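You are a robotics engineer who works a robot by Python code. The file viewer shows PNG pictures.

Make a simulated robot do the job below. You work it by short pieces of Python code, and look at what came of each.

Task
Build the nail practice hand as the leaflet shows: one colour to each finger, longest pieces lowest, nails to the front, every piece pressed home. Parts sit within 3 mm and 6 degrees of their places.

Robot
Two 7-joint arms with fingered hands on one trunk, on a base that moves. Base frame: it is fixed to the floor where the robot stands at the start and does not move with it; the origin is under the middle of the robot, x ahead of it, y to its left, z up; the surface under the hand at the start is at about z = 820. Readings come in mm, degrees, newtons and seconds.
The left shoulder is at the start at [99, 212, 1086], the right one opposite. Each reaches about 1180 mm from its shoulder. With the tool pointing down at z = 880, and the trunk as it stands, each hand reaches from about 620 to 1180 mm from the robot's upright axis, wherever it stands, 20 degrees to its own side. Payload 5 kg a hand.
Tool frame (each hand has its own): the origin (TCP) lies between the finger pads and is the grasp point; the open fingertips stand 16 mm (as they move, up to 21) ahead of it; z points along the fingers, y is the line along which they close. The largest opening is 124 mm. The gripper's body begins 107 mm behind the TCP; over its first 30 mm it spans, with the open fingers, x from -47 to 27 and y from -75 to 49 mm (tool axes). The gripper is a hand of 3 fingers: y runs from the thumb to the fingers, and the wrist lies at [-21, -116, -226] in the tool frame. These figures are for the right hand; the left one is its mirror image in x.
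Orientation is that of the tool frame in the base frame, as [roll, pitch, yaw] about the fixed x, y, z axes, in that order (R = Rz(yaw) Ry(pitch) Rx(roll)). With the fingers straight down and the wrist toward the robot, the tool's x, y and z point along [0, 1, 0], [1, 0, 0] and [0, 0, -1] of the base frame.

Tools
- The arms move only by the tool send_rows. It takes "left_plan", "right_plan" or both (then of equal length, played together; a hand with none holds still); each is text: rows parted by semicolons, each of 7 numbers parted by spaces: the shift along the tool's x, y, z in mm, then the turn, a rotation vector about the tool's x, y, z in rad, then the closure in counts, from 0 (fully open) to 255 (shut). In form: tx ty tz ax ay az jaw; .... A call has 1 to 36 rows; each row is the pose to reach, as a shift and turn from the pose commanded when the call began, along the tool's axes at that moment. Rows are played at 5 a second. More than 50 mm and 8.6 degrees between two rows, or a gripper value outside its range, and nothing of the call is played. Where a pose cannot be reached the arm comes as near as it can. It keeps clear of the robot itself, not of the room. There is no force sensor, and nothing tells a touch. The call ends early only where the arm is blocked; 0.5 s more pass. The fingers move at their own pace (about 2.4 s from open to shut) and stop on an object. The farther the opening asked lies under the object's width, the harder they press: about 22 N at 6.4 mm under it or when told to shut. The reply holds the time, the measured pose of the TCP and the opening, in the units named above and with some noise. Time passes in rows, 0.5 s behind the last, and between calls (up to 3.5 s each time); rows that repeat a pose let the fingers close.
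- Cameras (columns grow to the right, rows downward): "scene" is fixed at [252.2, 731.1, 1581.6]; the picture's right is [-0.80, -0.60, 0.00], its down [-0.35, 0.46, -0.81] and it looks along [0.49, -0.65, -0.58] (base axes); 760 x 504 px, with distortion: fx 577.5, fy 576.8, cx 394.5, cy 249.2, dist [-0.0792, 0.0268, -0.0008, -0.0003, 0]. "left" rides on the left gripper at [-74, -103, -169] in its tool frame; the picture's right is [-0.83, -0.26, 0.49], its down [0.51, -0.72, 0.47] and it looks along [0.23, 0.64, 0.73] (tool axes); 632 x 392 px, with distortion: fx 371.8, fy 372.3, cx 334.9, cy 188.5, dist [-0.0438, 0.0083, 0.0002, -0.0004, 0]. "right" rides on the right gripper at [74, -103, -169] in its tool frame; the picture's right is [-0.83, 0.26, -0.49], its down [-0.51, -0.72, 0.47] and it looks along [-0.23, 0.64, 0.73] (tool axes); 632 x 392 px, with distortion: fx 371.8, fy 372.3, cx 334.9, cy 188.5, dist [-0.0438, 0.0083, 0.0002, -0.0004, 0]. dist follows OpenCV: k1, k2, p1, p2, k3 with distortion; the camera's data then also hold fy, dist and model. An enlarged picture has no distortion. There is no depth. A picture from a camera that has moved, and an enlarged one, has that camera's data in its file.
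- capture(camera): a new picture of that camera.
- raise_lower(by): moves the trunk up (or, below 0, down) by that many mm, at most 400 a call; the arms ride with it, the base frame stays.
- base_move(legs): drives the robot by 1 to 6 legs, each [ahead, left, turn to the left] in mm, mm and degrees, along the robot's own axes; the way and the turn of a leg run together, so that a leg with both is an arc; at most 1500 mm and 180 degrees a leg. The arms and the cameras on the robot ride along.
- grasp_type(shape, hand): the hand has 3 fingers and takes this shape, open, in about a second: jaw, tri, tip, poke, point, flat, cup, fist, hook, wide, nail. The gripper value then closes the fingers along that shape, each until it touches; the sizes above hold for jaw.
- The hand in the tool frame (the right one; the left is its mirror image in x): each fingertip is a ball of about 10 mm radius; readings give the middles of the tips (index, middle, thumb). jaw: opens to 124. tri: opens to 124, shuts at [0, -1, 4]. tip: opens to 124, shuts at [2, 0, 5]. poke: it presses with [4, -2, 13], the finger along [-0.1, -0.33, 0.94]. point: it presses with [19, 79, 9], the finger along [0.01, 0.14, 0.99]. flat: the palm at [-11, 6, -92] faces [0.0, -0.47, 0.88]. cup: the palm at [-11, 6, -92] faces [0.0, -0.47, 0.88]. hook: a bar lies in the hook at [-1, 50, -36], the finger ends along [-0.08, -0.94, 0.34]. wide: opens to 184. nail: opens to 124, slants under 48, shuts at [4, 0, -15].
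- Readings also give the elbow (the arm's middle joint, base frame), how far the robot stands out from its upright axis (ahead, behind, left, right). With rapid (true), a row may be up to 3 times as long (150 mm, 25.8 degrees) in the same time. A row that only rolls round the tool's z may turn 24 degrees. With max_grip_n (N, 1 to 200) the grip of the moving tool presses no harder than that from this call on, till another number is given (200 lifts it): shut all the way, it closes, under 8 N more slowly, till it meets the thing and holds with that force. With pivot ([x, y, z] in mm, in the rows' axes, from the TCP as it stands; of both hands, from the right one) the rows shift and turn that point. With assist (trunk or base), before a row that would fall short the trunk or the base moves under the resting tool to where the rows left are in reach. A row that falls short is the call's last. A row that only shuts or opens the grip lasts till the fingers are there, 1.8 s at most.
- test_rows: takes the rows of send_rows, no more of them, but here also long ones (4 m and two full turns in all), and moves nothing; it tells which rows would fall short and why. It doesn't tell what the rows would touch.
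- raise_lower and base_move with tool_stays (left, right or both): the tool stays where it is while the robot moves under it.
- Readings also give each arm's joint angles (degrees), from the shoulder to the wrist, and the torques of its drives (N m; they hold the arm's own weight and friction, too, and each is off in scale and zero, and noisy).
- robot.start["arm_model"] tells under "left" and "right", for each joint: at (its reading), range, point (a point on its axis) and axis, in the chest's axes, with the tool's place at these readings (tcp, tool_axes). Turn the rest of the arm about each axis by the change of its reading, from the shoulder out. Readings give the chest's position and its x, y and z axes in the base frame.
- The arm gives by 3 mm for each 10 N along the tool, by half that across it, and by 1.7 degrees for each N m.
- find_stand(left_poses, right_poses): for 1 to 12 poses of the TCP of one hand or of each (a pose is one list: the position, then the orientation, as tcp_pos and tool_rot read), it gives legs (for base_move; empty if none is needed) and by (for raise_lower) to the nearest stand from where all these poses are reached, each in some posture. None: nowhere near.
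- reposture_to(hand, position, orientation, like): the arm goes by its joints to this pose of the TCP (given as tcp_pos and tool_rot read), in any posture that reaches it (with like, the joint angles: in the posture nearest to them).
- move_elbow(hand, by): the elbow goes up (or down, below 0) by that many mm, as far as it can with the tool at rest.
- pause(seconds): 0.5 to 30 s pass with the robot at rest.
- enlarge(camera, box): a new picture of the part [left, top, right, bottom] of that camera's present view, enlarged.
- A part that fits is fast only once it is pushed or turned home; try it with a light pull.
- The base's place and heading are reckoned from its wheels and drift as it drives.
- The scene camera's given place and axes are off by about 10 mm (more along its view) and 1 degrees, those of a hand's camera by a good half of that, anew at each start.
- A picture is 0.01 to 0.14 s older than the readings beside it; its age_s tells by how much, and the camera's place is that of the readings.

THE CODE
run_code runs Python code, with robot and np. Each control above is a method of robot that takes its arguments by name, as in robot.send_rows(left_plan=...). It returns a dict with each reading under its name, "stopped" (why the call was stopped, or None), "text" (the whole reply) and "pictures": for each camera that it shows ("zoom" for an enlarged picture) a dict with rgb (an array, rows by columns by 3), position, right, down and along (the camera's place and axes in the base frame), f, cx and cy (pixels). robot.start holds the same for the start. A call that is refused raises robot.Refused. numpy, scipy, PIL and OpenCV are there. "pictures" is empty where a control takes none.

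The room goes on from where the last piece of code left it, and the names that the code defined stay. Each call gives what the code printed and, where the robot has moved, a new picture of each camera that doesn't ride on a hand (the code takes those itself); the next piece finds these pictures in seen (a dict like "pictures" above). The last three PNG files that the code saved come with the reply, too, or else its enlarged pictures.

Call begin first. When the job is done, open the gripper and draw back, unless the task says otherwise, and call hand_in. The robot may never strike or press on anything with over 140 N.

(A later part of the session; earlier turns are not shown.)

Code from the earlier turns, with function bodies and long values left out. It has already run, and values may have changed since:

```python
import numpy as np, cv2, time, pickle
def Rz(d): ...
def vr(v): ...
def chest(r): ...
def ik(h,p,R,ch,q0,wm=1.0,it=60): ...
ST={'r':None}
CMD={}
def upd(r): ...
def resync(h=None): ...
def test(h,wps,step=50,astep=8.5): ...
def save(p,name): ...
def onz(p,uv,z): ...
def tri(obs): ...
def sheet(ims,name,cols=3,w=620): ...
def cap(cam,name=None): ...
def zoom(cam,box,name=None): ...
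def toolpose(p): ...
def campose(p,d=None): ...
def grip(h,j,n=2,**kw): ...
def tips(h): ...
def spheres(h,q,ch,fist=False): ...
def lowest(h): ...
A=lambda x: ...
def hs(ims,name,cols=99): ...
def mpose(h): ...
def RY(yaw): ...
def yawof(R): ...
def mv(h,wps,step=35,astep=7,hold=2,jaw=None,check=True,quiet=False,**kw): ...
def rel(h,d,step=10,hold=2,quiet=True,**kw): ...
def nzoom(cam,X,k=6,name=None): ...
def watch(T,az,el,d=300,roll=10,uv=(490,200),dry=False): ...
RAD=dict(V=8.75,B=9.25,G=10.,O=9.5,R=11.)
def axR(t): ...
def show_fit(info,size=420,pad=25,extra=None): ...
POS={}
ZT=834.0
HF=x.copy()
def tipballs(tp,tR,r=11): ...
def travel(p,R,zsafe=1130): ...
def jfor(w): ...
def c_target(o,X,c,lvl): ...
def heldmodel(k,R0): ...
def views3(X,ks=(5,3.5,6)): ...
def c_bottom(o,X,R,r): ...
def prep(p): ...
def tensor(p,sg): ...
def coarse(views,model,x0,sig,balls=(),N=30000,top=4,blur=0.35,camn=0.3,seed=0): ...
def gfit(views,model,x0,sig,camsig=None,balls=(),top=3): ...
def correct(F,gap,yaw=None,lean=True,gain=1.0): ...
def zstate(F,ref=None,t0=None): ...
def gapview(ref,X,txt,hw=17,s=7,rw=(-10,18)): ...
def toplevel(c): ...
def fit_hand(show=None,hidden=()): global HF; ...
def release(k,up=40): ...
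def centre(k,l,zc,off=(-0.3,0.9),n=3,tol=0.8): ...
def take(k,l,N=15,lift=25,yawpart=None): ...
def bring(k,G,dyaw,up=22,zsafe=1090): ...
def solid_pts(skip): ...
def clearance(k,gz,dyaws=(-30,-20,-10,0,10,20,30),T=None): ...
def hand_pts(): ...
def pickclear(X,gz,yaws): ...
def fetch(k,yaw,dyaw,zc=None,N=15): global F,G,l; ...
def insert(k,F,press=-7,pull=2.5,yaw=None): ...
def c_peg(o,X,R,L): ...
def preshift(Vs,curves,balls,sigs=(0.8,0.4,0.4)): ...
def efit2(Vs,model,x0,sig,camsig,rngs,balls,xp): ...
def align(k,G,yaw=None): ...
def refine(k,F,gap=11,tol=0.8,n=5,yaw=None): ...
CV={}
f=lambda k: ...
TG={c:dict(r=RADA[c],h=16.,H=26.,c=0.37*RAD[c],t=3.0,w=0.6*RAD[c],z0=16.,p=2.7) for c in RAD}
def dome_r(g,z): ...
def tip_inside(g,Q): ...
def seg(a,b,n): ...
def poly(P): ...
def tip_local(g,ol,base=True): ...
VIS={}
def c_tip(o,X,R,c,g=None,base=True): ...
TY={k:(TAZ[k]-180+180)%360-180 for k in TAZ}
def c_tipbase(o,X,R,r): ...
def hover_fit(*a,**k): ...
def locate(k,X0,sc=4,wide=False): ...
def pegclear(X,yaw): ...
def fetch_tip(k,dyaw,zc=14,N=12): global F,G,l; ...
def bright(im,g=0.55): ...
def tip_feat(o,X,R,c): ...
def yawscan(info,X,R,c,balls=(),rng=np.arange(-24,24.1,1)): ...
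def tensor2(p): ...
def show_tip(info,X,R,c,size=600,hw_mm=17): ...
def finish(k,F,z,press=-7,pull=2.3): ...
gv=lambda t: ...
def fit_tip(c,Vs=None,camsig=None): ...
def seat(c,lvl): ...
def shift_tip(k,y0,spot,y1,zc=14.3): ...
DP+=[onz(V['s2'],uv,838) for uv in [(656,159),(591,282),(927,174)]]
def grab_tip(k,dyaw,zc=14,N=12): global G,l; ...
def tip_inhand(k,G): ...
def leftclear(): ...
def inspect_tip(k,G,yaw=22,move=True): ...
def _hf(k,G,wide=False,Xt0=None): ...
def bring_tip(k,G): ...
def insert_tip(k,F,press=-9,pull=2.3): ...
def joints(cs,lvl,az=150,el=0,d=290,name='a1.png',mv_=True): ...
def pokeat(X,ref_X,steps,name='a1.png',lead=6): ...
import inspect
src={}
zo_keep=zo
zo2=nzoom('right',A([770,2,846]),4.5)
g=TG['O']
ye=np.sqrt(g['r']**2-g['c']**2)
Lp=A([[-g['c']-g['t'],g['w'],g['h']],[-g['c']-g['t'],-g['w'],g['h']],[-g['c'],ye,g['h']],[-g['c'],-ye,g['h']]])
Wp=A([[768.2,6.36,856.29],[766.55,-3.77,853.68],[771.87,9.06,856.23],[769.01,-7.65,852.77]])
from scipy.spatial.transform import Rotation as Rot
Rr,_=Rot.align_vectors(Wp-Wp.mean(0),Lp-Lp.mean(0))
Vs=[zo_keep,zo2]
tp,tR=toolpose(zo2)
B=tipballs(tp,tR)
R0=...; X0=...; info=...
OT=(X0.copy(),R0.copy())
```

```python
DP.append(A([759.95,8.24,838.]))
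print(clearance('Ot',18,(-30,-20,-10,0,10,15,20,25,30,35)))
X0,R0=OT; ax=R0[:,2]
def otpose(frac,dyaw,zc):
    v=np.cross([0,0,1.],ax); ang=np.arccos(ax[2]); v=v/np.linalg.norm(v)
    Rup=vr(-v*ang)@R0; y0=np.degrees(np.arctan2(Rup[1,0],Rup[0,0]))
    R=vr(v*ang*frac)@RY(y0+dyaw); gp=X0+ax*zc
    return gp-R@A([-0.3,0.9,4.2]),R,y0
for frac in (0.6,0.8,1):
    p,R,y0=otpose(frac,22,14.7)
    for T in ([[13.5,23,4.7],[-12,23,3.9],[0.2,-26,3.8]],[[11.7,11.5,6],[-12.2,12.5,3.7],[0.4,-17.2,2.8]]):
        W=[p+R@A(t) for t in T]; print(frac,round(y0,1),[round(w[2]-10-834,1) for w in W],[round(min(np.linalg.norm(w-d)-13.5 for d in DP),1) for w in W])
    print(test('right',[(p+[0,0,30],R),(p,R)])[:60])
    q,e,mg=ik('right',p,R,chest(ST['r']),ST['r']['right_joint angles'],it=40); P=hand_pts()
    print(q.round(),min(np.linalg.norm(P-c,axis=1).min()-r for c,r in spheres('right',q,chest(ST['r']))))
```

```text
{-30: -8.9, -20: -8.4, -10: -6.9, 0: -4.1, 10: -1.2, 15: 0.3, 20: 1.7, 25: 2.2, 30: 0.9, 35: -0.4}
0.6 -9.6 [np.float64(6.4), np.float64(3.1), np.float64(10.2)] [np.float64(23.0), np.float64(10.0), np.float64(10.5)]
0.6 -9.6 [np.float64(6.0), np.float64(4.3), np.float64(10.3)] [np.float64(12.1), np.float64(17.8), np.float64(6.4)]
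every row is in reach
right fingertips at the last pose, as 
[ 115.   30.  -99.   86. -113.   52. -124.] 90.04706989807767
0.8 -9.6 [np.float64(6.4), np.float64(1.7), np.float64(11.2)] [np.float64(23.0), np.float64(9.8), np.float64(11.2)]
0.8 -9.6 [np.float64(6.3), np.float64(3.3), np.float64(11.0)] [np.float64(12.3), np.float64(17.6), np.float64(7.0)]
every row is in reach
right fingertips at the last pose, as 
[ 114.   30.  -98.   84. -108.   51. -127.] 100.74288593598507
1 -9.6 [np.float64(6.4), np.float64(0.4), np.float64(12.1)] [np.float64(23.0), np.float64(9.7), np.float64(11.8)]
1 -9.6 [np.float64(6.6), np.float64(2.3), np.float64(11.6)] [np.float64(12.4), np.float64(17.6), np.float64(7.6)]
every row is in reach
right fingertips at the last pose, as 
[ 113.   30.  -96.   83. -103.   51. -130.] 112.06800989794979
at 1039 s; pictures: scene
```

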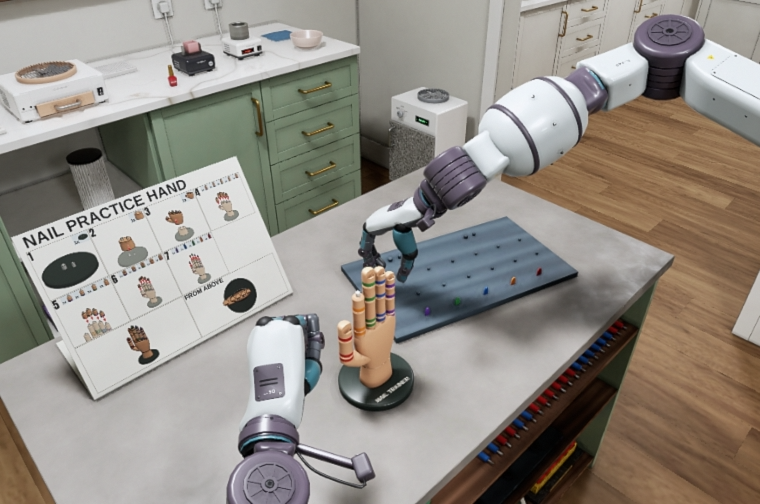

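```python
def loc_ot():
    X0,R0=OT; p=nzoom('right',X0+R0@[0,0,12],4); tp,tR=toolpose(p); VIS.clear(); B=tipballs(tp,tR)
    model=lambda x,o,pp:c_tip(o,x[:3],R0,'O')
    x,cov,info=gfit([p],model,X0,[1.5,1.5,0.02],None,B,top=1)
    l=tR.T@(x+R0[:,2]*14.7-tp); print('seen',x-X0,'grip point in tool',l,info[0]['inl'].sum())
    return l,info
p,R,y0=otpose(0.7,23,14.7)
grip('right',jfor(2*RAD['O']+11),2)
mv('right',[(p-R@[0,0,30],R)],step=12,astep=4,quiet=True,hold=3)
l,info=loc_ot(); ims=show_fit(info,500)
d=l-[-0.3,0.9,34.2]
mv('right',[(p+R@(d*[1,1,0.5])-R@[0,0,8],R)],step=5,quiet=True,hold=3,check=False)
l,info=loc_ot(); ims+=show_fit(info,500)
d=l-[-0.3,0.9,4.2]; rel('right',R@(d*[0.8,0.8,0.9]),step=2,hold=3)
l,info=loc_ot(); ims+=show_fit(info,500)
sheet(ims,'a1.png',3,500); print(tips('right'))
```

```text
seen [-0.64 -0.93 -0.  ] grip point in tool [-1.91  1.6  34.31] 121
seen [-0.78 -0.48 -0.  ] grip point in tool [ 0.68 -0.49 12.87] 139
seen [ 0.15 -0.28 -0.  ] grip point in tool [-0.51  1.21  3.88] 164
[[ 13.5  25.4   5.8]
 [-12.1  25.2   3.7]
 [  0.  -26.7   3.8]]
at 1044 s; pictures: scene, a1.png
```

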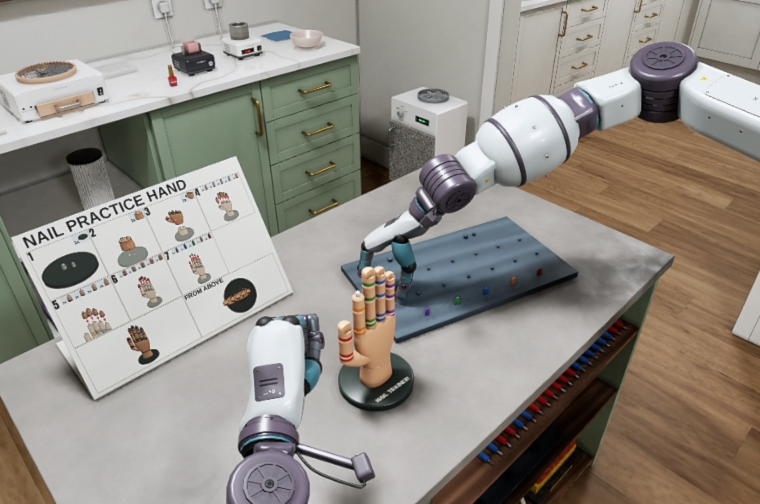

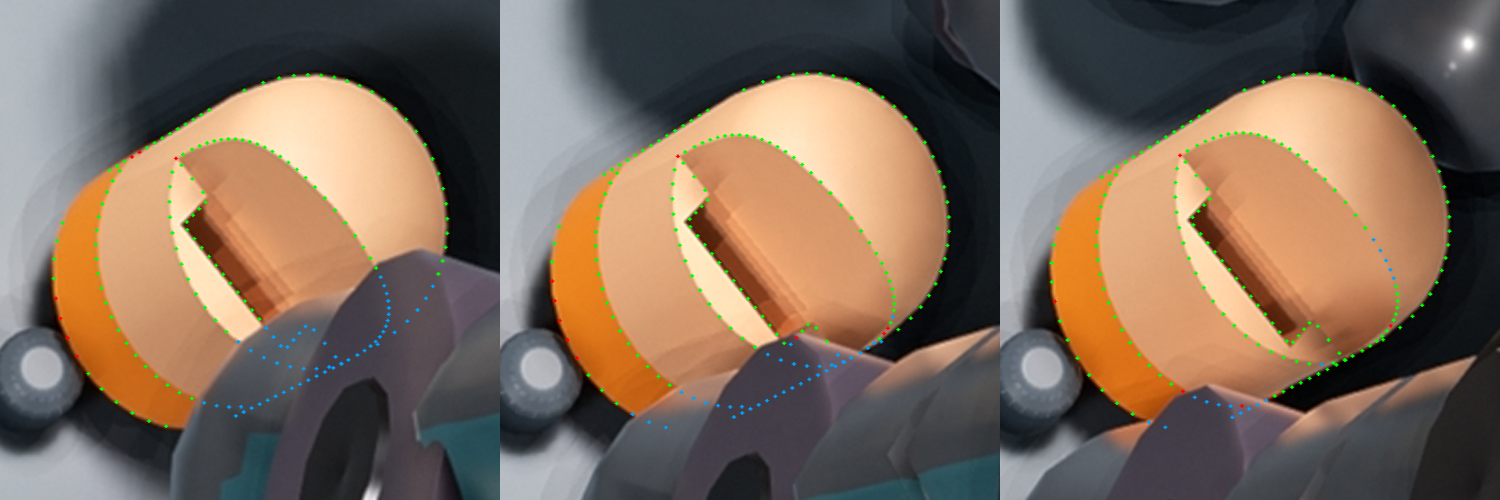

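```python
k='Ot'
w=grip('right',255,5,max_grip_n=12); print('width',w,tips('right').tolist())
tp,tR=mpose('right'); X0,R0=OT
Rmid=vr(np.cross(R0[:,2],-tR[:,2])*0.7)@R0
G=dict(p=A([-0.7,1.5,4.2+14.5]),R=tR.T@Rmid)
rel('right',[0,0,8],step=3,hold=0); rel('right',[0,0,45],step=12)
print('width',ST['r']['right_grip_width'])
travel(A([740,-150,915]),RY(10))
G=tip_inhand(k,G); print(G, yawof(CMD['right'][1]), (CMD['right'][1]@G['R']).round(3))
```

```text
width 8.2 [[13.3, 13.4, 4.7], [-12.0, 15.0, 5.7], [0.0, -14.9, 4.0]]
width 8.7
in hand: shift [ 1.1  -0.14  0.2 ] tilt [-3.58  4.01] roll 6.6 +-0.5 [92, 103]
{'p': array([-1.03,  2.55, 18.5 ]), 'R': array([[-0.29,  0.96,  0.02],
       [ 0.95,  0.28,  0.1 ],
       [ 0.08,  0.05, -1.  ]])} 10.0 [[ 0.99  0.11  0.09]
 [-0.12  0.99  0.04]
 [-0.09 -0.05  0.99]]
at 1054 s; pictures: scene, a3.png
```

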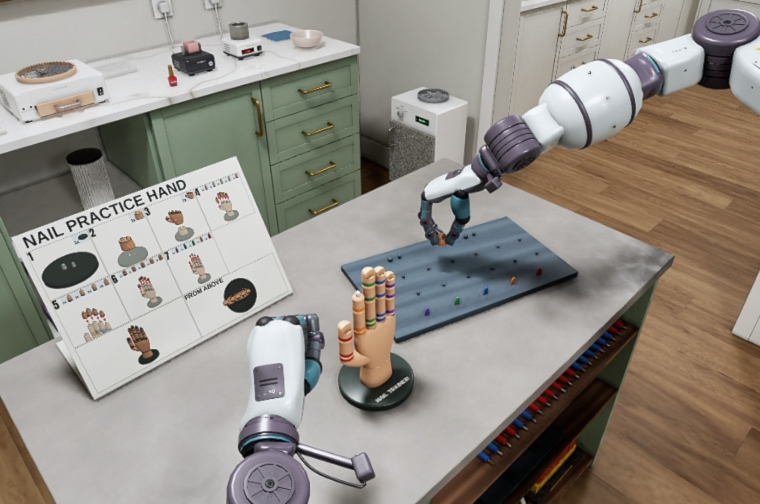

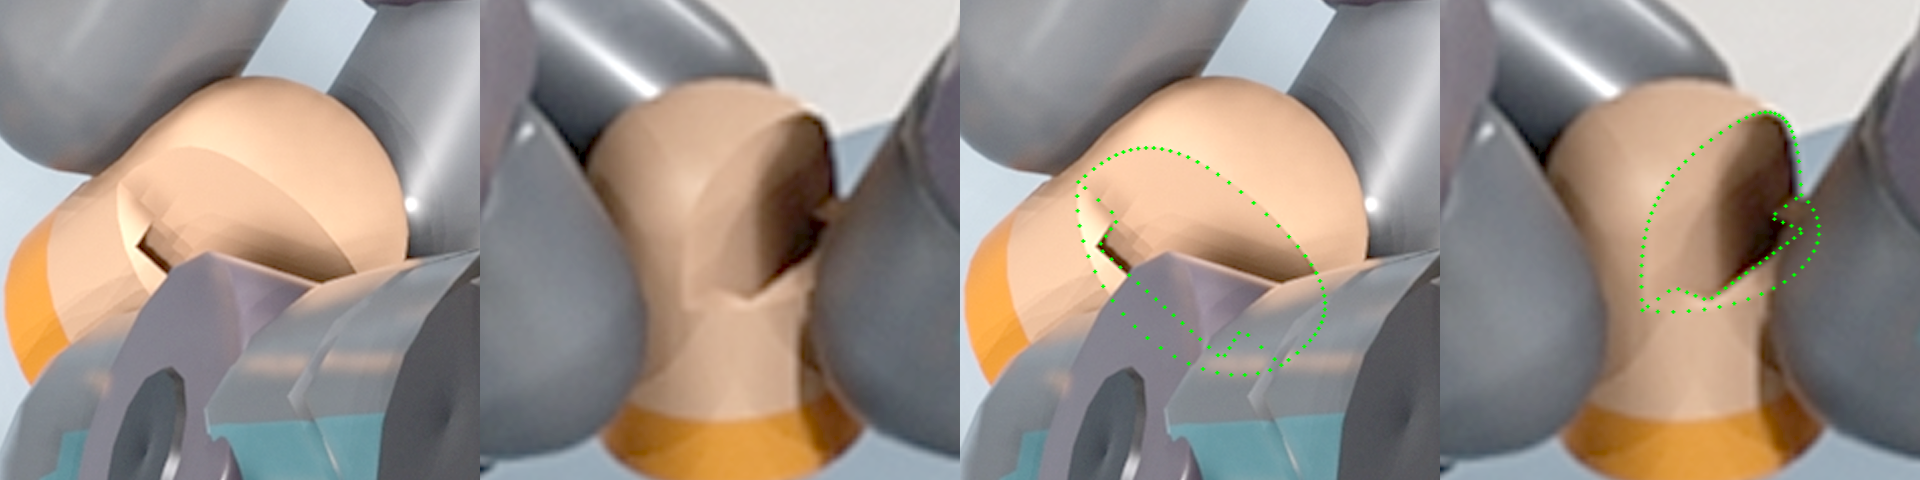

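```python
spot=A([787.,-202.5,ZT]); Rt=Rz(-36)@G['R'].T; print(yawof(Rt),pegclear(spot,yawof(Rt)))
pz=spot-Rt@G['p']
mv('right',[(pz+[0,0,60],Rt)],quiet=True,hold=0); mv('right',[(pz+[0,0,9],Rt)],step=12,quiet=True,hold=3)
tp,tR=mpose('right'); e=(tp+tR@G['p'])-(spot+[0,0,9]); print(e)
mv('right',[(pz+[0,0,-e[2]*0.6-1.2],None)],step=2,quiet=True,hold=3,check=False)
tp,tR=mpose('right'); Xb=tp+tR@G['p']; print('bottom at',Xb, ST['r']['right_grip_width'])
grip('right',jfor(2*RAD['O']+14),4); rel('right',[0,0,22],step=6,hold=2)
POS[k]=A([Xb[0],Xb[1],ZT]); TY[k]=-36
x,tp,tR,info=locate(k,POS[k],wide=True)
sheet(show_fit(info,500)+[nzoom('scene',POS[k]+[0,0,12],6)],'a1.png',2,500)
```

```text
-19.56155456780357 28.9
[-1.47  1.39  0.13]
bottom at [ 786.36 -201.84  833.8 ] 7.7
located [ 785.65 -201.49  834.    -36.07] 138
at 1063 s; pictures: scene, a1.png
```

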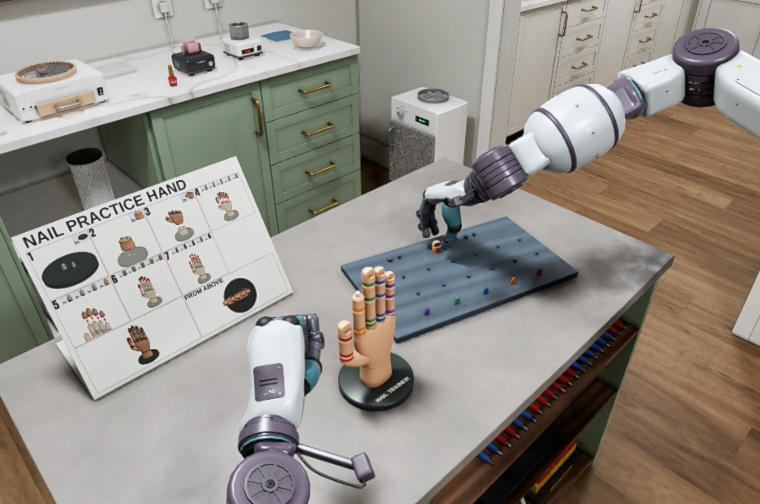

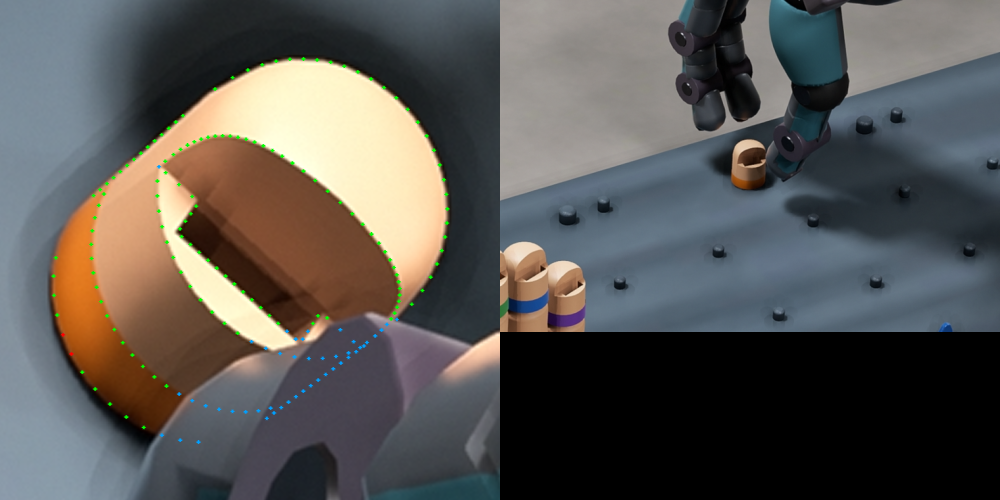

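```python
watch(seat('O',2)+[0,10,8],120,8,320,20)
print(leftclear())
grab_tip(k,25.5,zc=14.3)
fit_hand()
G=inspect_tip(k,G); GFIX=G
print('dyaw',yawof(Rz(HF[3])@G['R'].T)-HF[3],tips('right').tolist())
```

```text
(131, 438)
seen [1.09 0.55 0.  ] arm err [-1.01  0.99  1.11] inl 132
in tool [-0.03  1.14 17.95] want (-0.3, 0.9) 18.5 inl 167
located [ 785.88 -201.17  834.    -36.04] 169
width 10.5 [[12.8, 11.7, 4.8], [-11.7, 13.1, 5.5], [1.4, -16.4, 3.1]]
width 9.8
in hand: shift [-0.48  0.44 -0.77] tilt [-0.4   1.51] roll -6.6 +-0.6 [89, 93]
hand [666.18 184.67 880.19  -7.3 ] moved [ 0.02  0.19 -0.01 -0.04] inl [49, 63]
in hand: shift [ 0.89 -0.55 -0.02] tilt [-0.05  0.87] roll 0.5 +-0.4 [96, 81, 107] clear (132, 106)
dyaw 31.62010791512059 [[12.1, 11.6, 4.5], [-12.3, 12.1, 3.5], [0.5, -16.0, 3.1]]
at 1080 s; pictures: scene, a3.png
```

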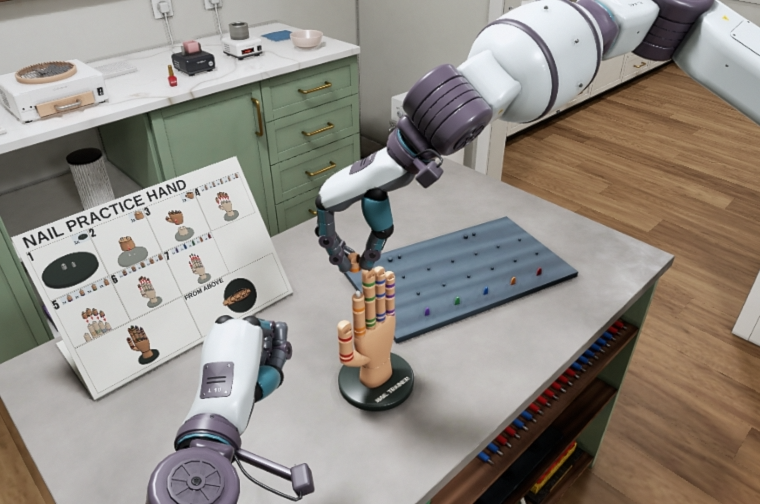

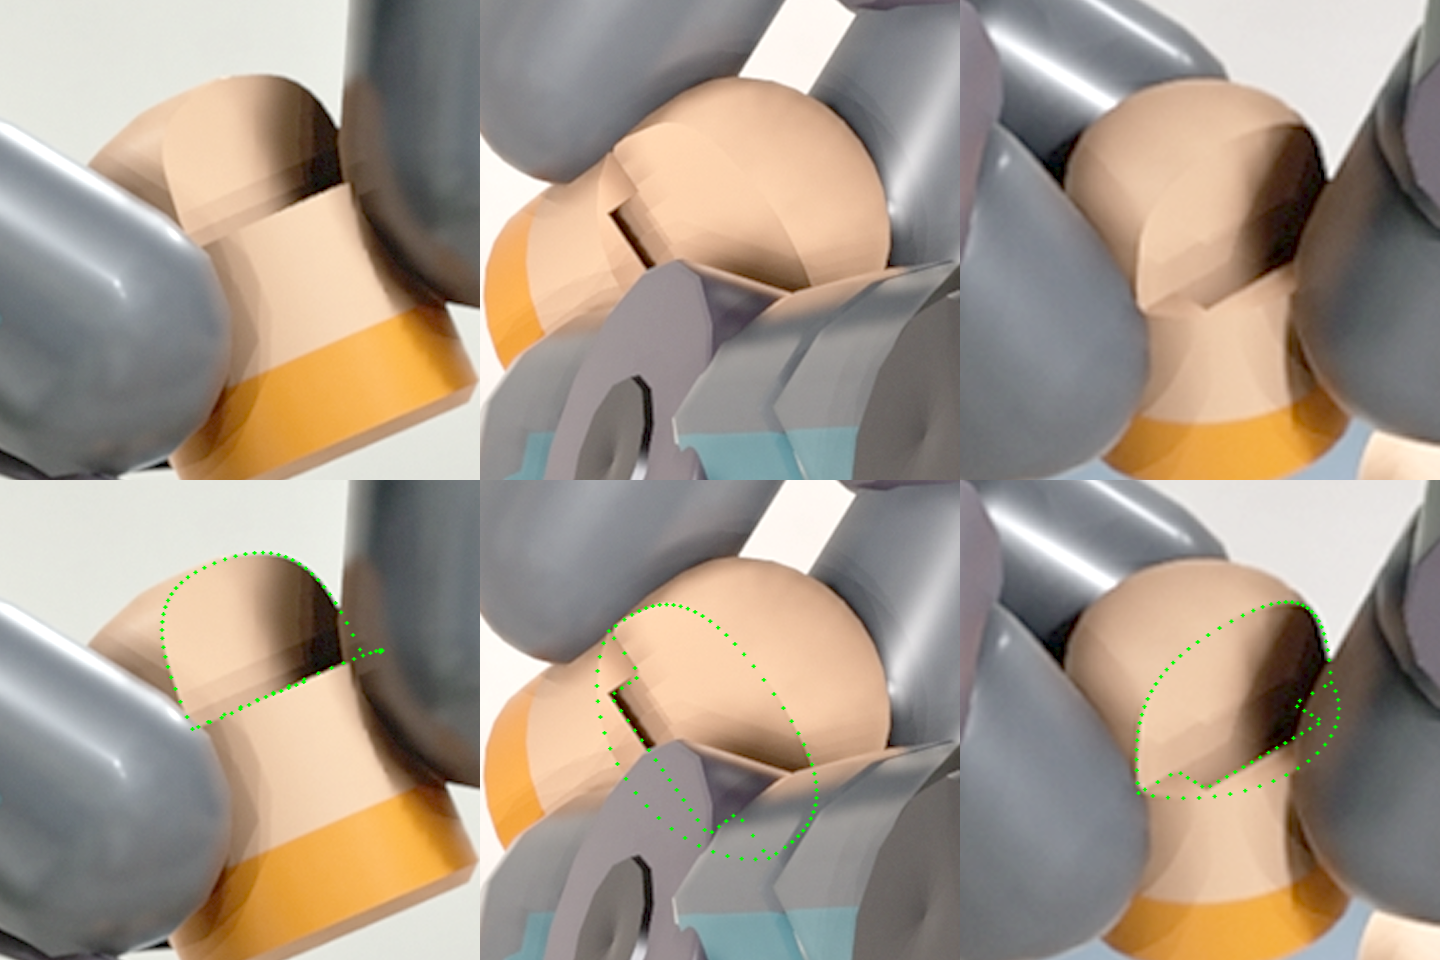

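```python
def setdown(k,G,yawp=-36,spot=A([787.,-202.5,834.])):
    Rt=Rz(yawp)@G['R'].T; pz=spot-Rt@G['p']
    travel(pz+[0,0,9],Rt,1150)
    tp,tR=mpose('right'); e=(tp+tR@G['p'])-(spot+[0,0,9])
    mv('right',[(pz+[0,0,-e[2]*0.6-1.2],None)],step=2,quiet=True,hold=3,check=False)
    tp,tR=mpose('right'); Xb=tp+tR@G['p']; print('bottom at',Xb, ST['r']['right_grip_width'])
    grip('right',jfor(2*RAD[k[0]]+14),4); rel('right',[0,0,22],step=6,hold=2)
    POS[k]=A([Xb[0],Xb[1],ZT]); TY[k]=yawp
    x,tp,tR,info=locate(k,POS[k],wide=True)
GFIX=None
setdown(k,G)
grab_tip(k,22.5,zc=14.3)
print('dyaw',yawof(Rz(HF[3])@G['R'].T)-HF[3],tips('right').tolist())
```

```text
bottom at [ 786.78 -201.33  834.03] 10.0
located [ 786.01 -199.54  834.    -35.54] 147
seen [ 0.25 -0.64  0.  ] arm err [-0.49  1.22 -0.8 ] inl 139
in tool [-0.8   0.19 18.  ] want (-0.3, 0.9) 18.5 inl 168
in tool [-0.75  1.56 19.19]
in tool [-0.17  1.05 19.52]
located [ 786.28 -200.78  834.    -35.61] 175
width 9.1 [[12.4, 11.4, 4.7], [-12.0, 14.5, 5.4], [0.1, -16.9, 2.8]]
width 6.2
in hand: shift [-1.08 -0.51 -0.4 ] tilt [-0.67 -0.07] roll 2.8 +-0.6 [84, 89]
dyaw 20.004061840443118 [[12.6, 11.2, 5.3], [-12.0, 14.5, 5.4], [0.0, -17.2, 4.4]]
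at 1105 s; pictures: scene, a3.png
```

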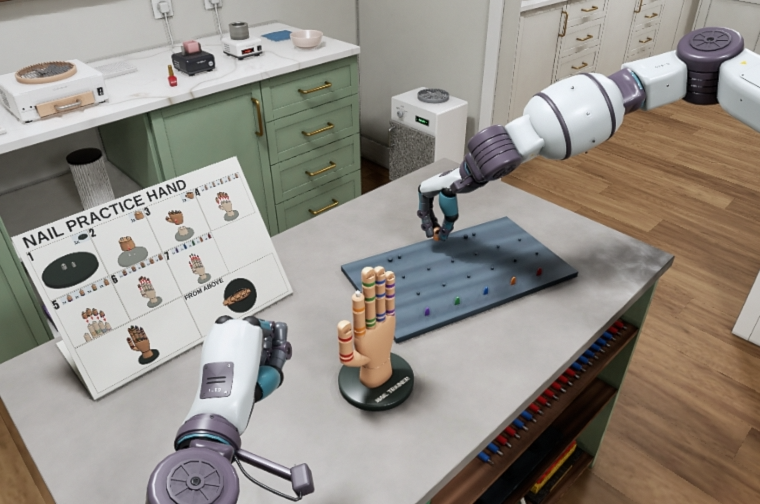

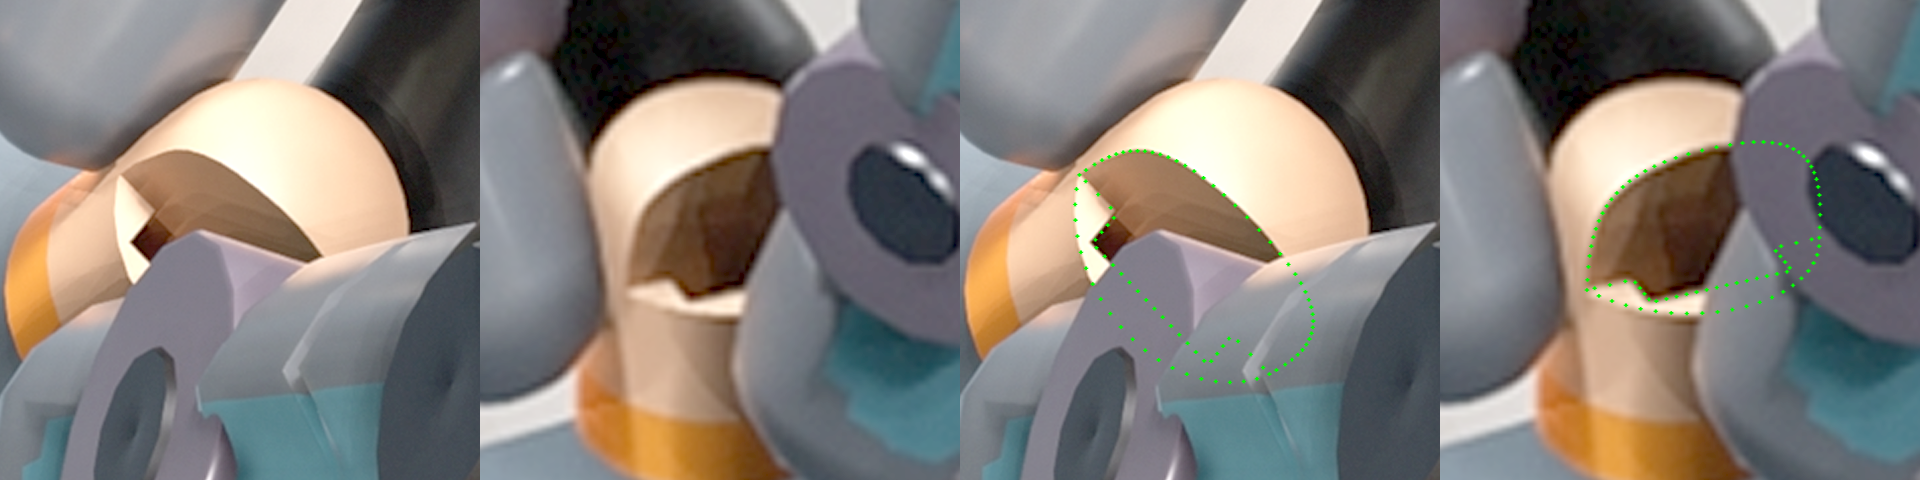

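```python
G=inspect_tip(k,G); GFIX=G
print('dyaw',yawof(Rz(HF[3])@G['R'].T)-HF[3],tips('right').tolist())
bring_tip(k,G); F=align(k,G,yaw=HF[3]); print(F['Xh']-F['Xt'],leftclear())
```

```text
in hand: shift [ 0.09 -0.64  0.1 ] tilt [-0.95  1.57] roll -0.8 +-0.3 [99, 72, 103] clear (132, 103)
dyaw 20.748467303945446 [[12.5, 9.7, 4.0], [-12.7, 12.5, 3.7], [0.0, -16.7, 3.0]]
hand yaw vs palm 20.7
rel [-0.01  1.06 24.38] +- [0.11 0.1  0.13] lean [0.16 0.04] yaw -7.4 target off [ 0.27 -0.3  -0.27] G [-1.54  0.74 19.08] inl [144, 114, 158]
rel [-0.62  0.24 13.49] +- [0.1  0.11 0.1 ] lean [ 0.07 -0.22] yaw -7.2 target off [ 0.07 -0.07 -0.13] G [-1.52  0.48 18.52] inl [136, 100, 150]
[-0.62  0.24 13.49] (132, 102)
at 1115 s; pictures: scene, a3.png, a1.png
```

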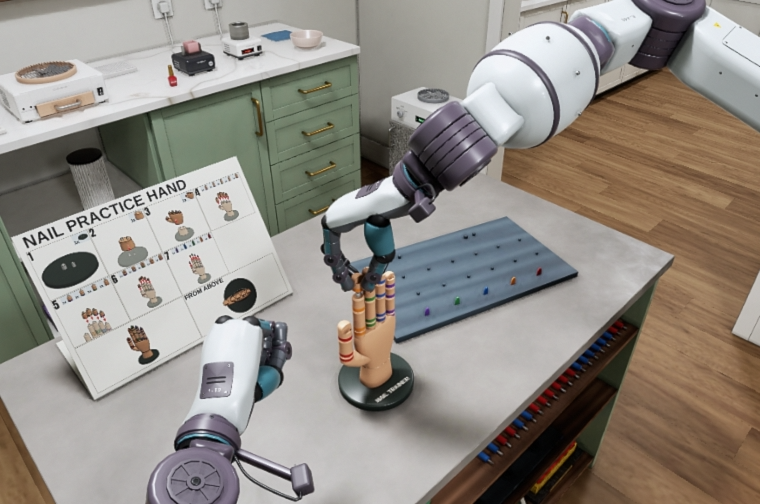

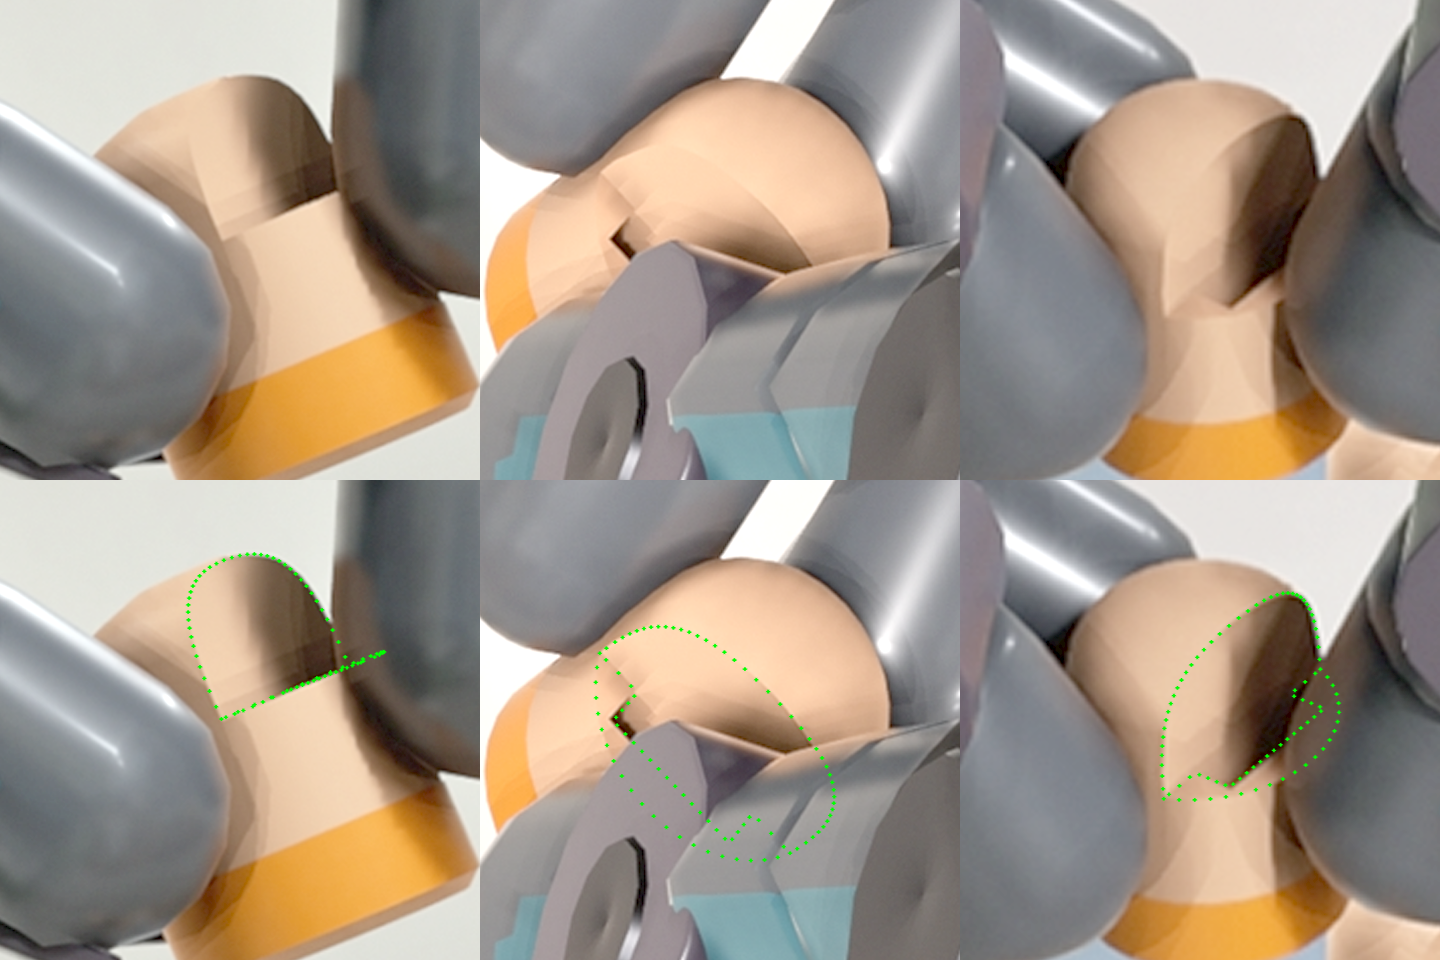

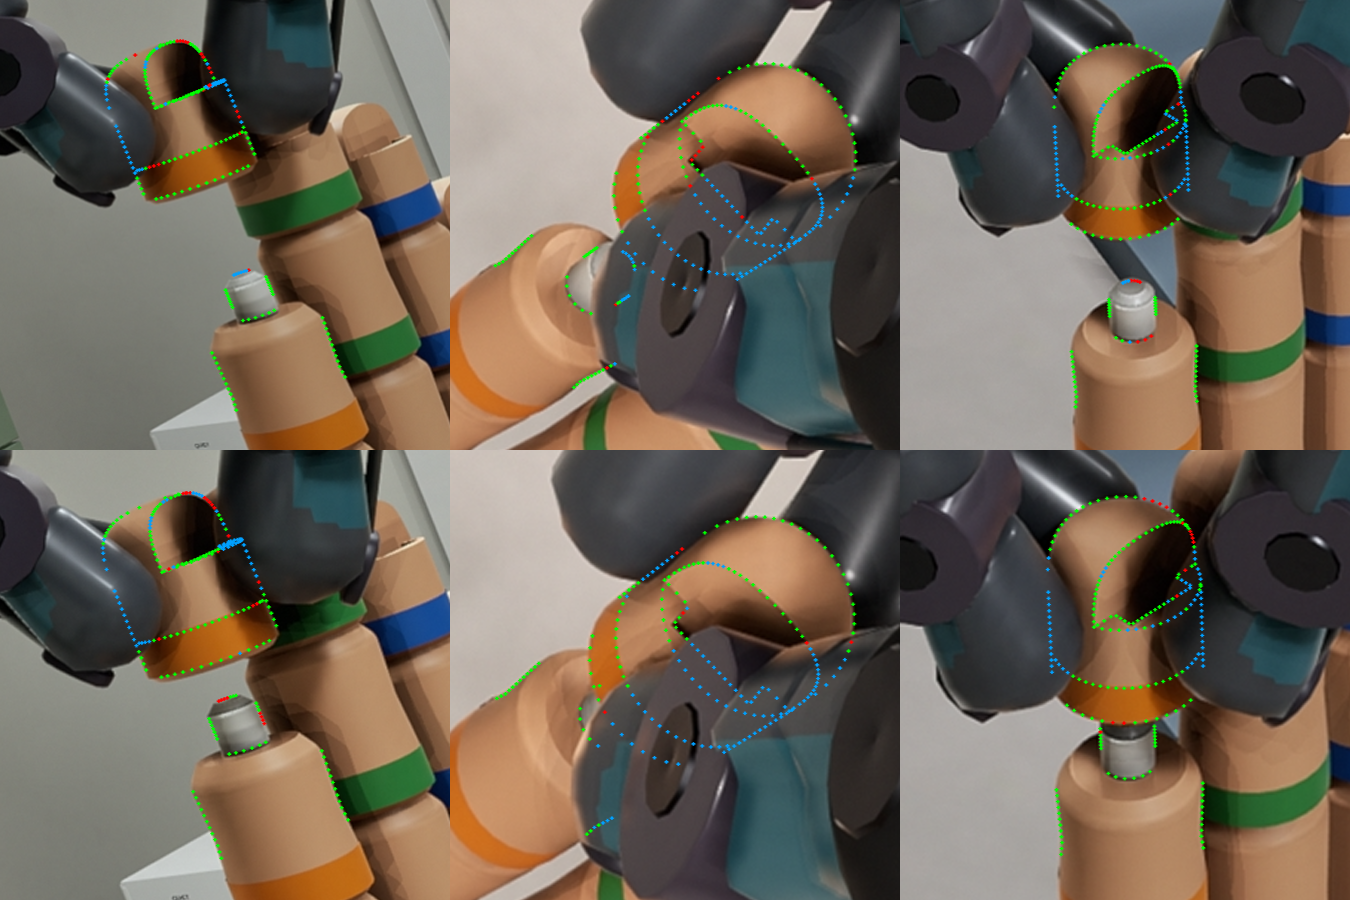

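```python
ok=insert_tip(k,F); print(ok)
```

```text
cmd [-0.54 -0.65  8.34] meas [-1.74  0.64  9.38] F [-0. -0. -0.]
cmd [-0.54 -0.65  5.34] meas [-0.92  0.49  5.99] F [ 0.  -0.1  1.5]
cmd [-0.54 -0.65  2.34] meas [-1.01 -0.9   5.03] F [2.1 0.8 3.4]
cmd [-0.54 -0.65 -0.66] meas [0.02 0.81 3.12] F [2.8 1.1 5.7]
cmd [-0.54 -0.65 -3.66] meas [-0.81  0.56  2.34] F [3.  0.2 7.2]
cmd [-0.54 -0.65 -6.66] meas [-0.85 -0.47 -1.49] F [4.  1.1 6.5]
cmd [-0.54 -0.65 -9.66] meas [-1.15  1.82 -3.25] F [5.  1.1 9.1]
cmd [-0.54 -0.65 -0.66] meas [ 0.21  0.01 -1.12] F [-0.4 -0.5 -1.1]
cmd [-0.54 -0.65  1.64] meas [-1.01  0.62  1.78] F [-0.6 -0.6 -2.5]
cmd [-0.54 -0.65 -1.66] meas [-1.78  0.33 -1.43] F [ 0.7 -0.   0.8]
True
at 1128 s; pictures: scene, a2.png
```

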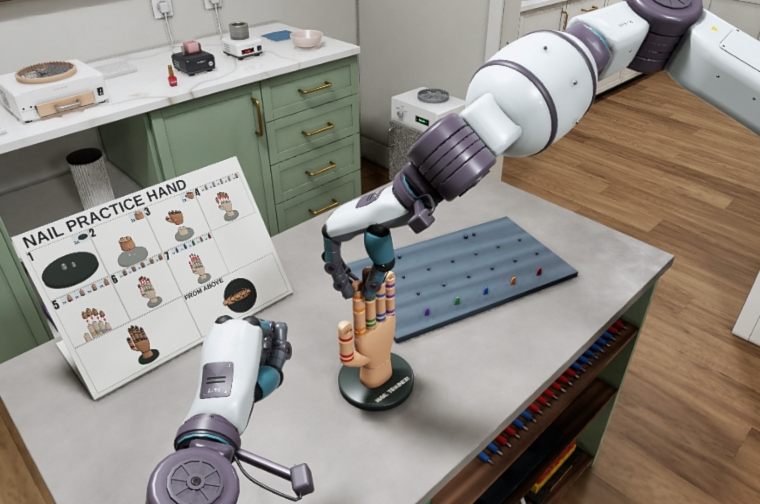

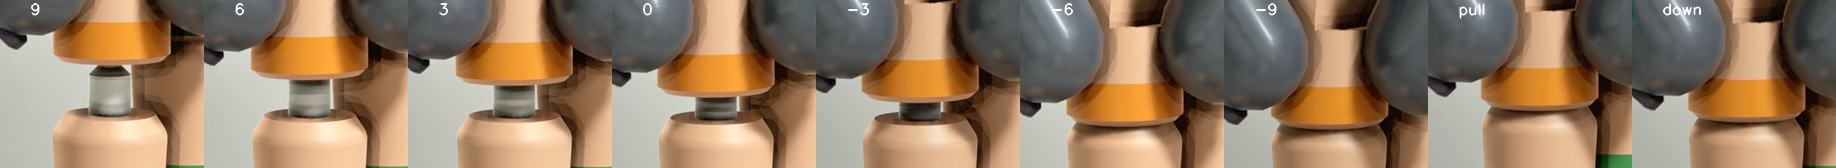

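```python
release(k); GFIX=None
rel('right',[0,0,40],step=20)
print(HF)
ims=fit_tip('O')+fit_tip('G'); sheet(ims,'a2.png',4,450)
j1=joints('O',2,126,1,300)
j1+=joints('R',2,122,2,310)+joints('R',0,mv_=False)
hs(j1,'a1.png')
```

```text
[666.18 184.67 880.2   -7.3 ]
O tip off [-0.09 -1.13 -0.46] turn vs palm 1.1 tilt [0.54 0.5 ] inl [145, 156]
G tip off [ 0.13 -0.79 -0.37] turn vs palm -0.3 tilt [ 0.43 -0.37] inl [124, 157]
left low [188, 207, 173, 193, 184, 189, 193, 163, 156, 108, 85, 62, 39, 130, 211]
clear (99, 118) [-179.05  242.1     5.57]
[691.65 397.35 967.12] [120.99  10.8   37.66] [ 45.  50.  -4.  86. 140. -52. -71.] 0 24 [127, 146, 112, 133, 126, 132, 136, 105, 100, 61, 48, 35, 22, 118, 204]
clear (99, 118) [-182.88  212.21   70.07]
clear (99, 118) [-182.88  212.21  104.57]
at 1134 s; pictures: scene, a2.png, a1.png
```

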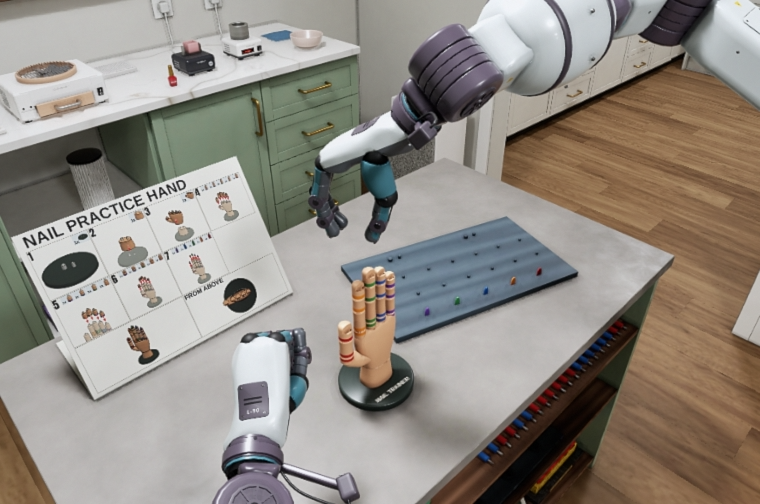

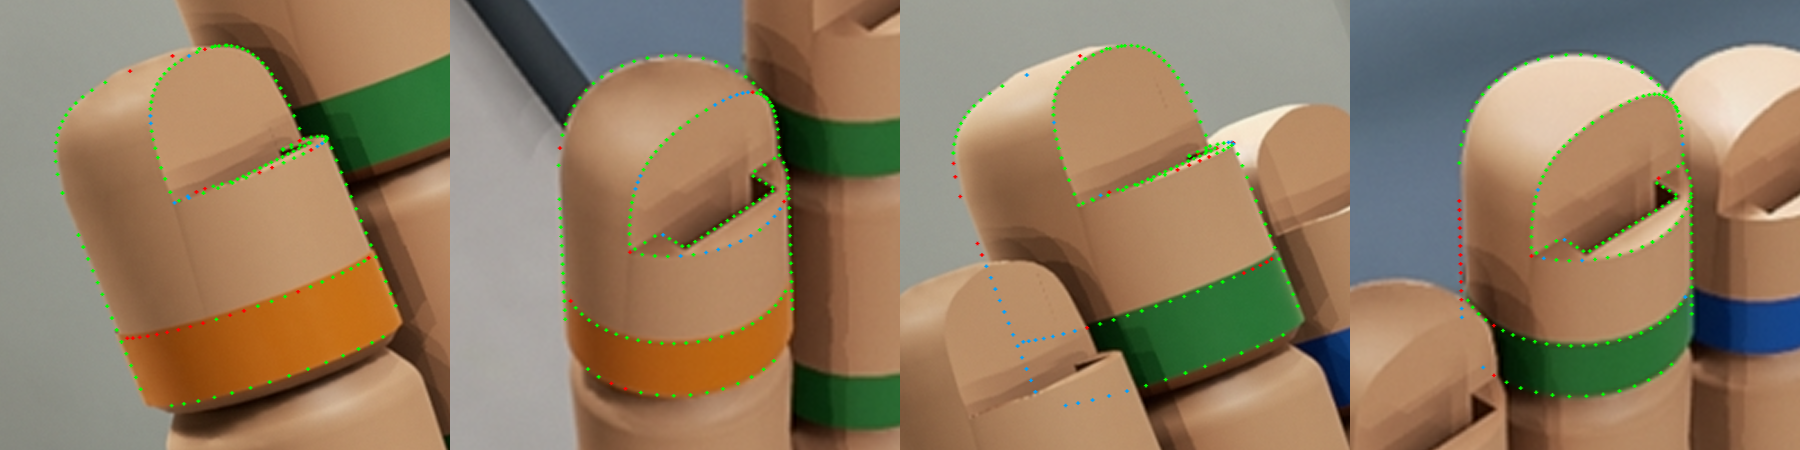

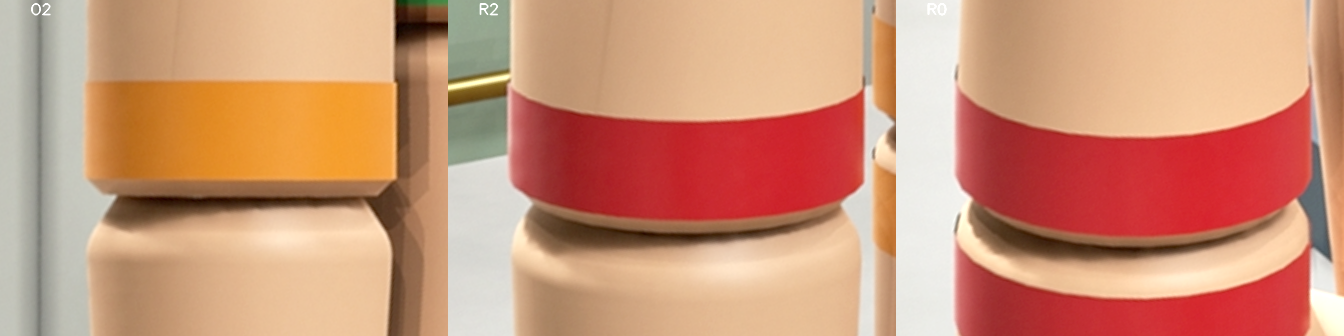

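```python
r=upd(robot.move_elbow(hand='left',by=110)); print(r['stopped'],lowest('left'),r['left_joint angles'])
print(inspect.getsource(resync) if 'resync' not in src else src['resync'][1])
watch(seat('R',2),122,2,310,20,dry=True)
```

```text
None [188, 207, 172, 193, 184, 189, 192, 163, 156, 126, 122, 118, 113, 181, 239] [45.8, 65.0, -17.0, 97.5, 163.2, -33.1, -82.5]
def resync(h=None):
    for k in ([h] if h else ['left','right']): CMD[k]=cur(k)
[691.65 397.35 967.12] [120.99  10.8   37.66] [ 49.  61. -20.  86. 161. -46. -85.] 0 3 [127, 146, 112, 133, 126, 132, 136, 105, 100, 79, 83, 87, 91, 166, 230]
at 1135 s; pictures: scene
```

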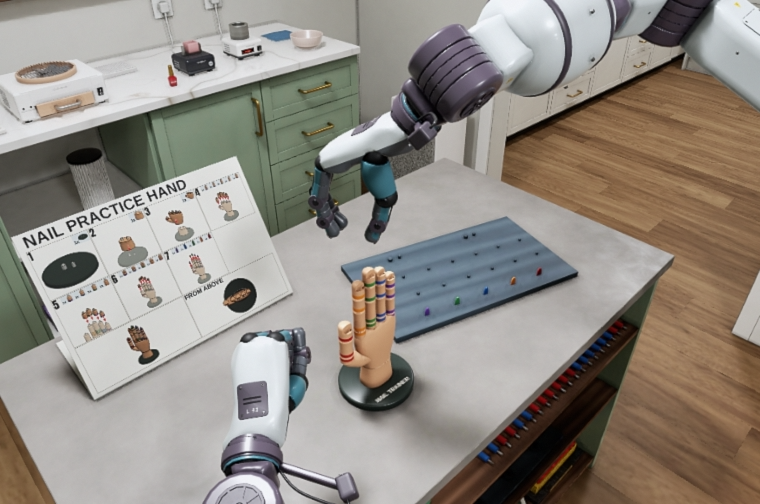

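```python
ps=cap('scene'); print(onz(ps,(292,295),820),onz(ps,(95,398),820))
watch(seat('R',2),123,8,310,20); print(lowest('left'))
r=upd(robot.move_elbow(hand='left',by=40)); print(lowest('left'))
j1=joints('R',2,122,2.5,310); print(lowest('left'))
j1+=joints('R',0,mv_=False)+joints('O',0,mv_=False)+joints('G',0,mv_=False)
hs(j1,'a1.png')
watch(seat('R',2),122,14,310,20); print(lowest('left'))
```

```text
[953.54  95.73 820.  ] [1032.85  502.05  820.  ]
[142, 162, 132, 156, 155, 163, 170, 138, 137, 108, 104, 99, 95, 169, 232]
[143, 164, 134, 158, 156, 165, 171, 139, 139, 119, 125, 130, 136, 198, 250]
clear (126, 180) [-164.03  262.13   14.88]
[130, 149, 115, 137, 129, 135, 139, 109, 104, 83, 87, 92, 96, 169, 233]
clear (126, 180) [-164.03  262.13   49.38]
clear (126, 180) [-160.2   292.03   15.38]
clear (126, 180) [-157.35  314.27   11.28]
[158, 179, 153, 181, 186, 196, 206, 172, 178, 149, 146, 142, 138, 200, 251]
at 1139 s; pictures: scene, a1.png
```

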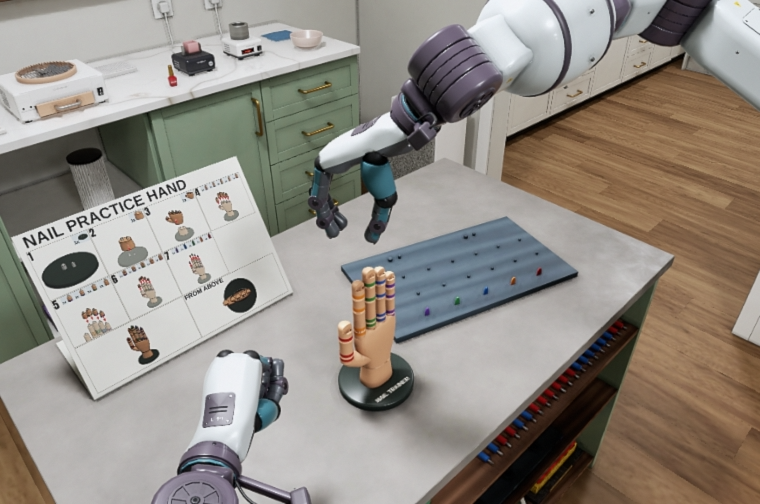

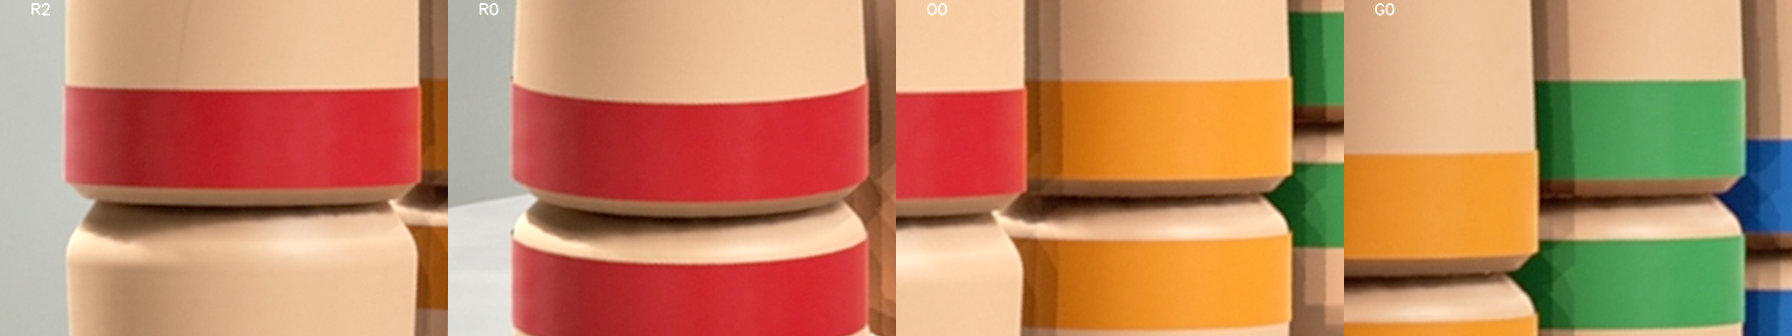

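```python
z1=zoom('scene',[160,235,240,295]); z2=zoom('scene',[105,315,185,372]); z3=zoom('scene',[205,270,275,320])
sheet([z1,z2,z3],'a1.png',3,640)
print([k for k in CV if 'n' in k])
sheet([CV[k] for k in CV if k[0]=='n'][:9],'a2.png',3,632)
```

```text
['n1On', 'n1Bn', 'n1Rn', 'n2On', 'n2Bn', 'n2Rn']
at 1139 s; pictures: a1.png, a2.png
```

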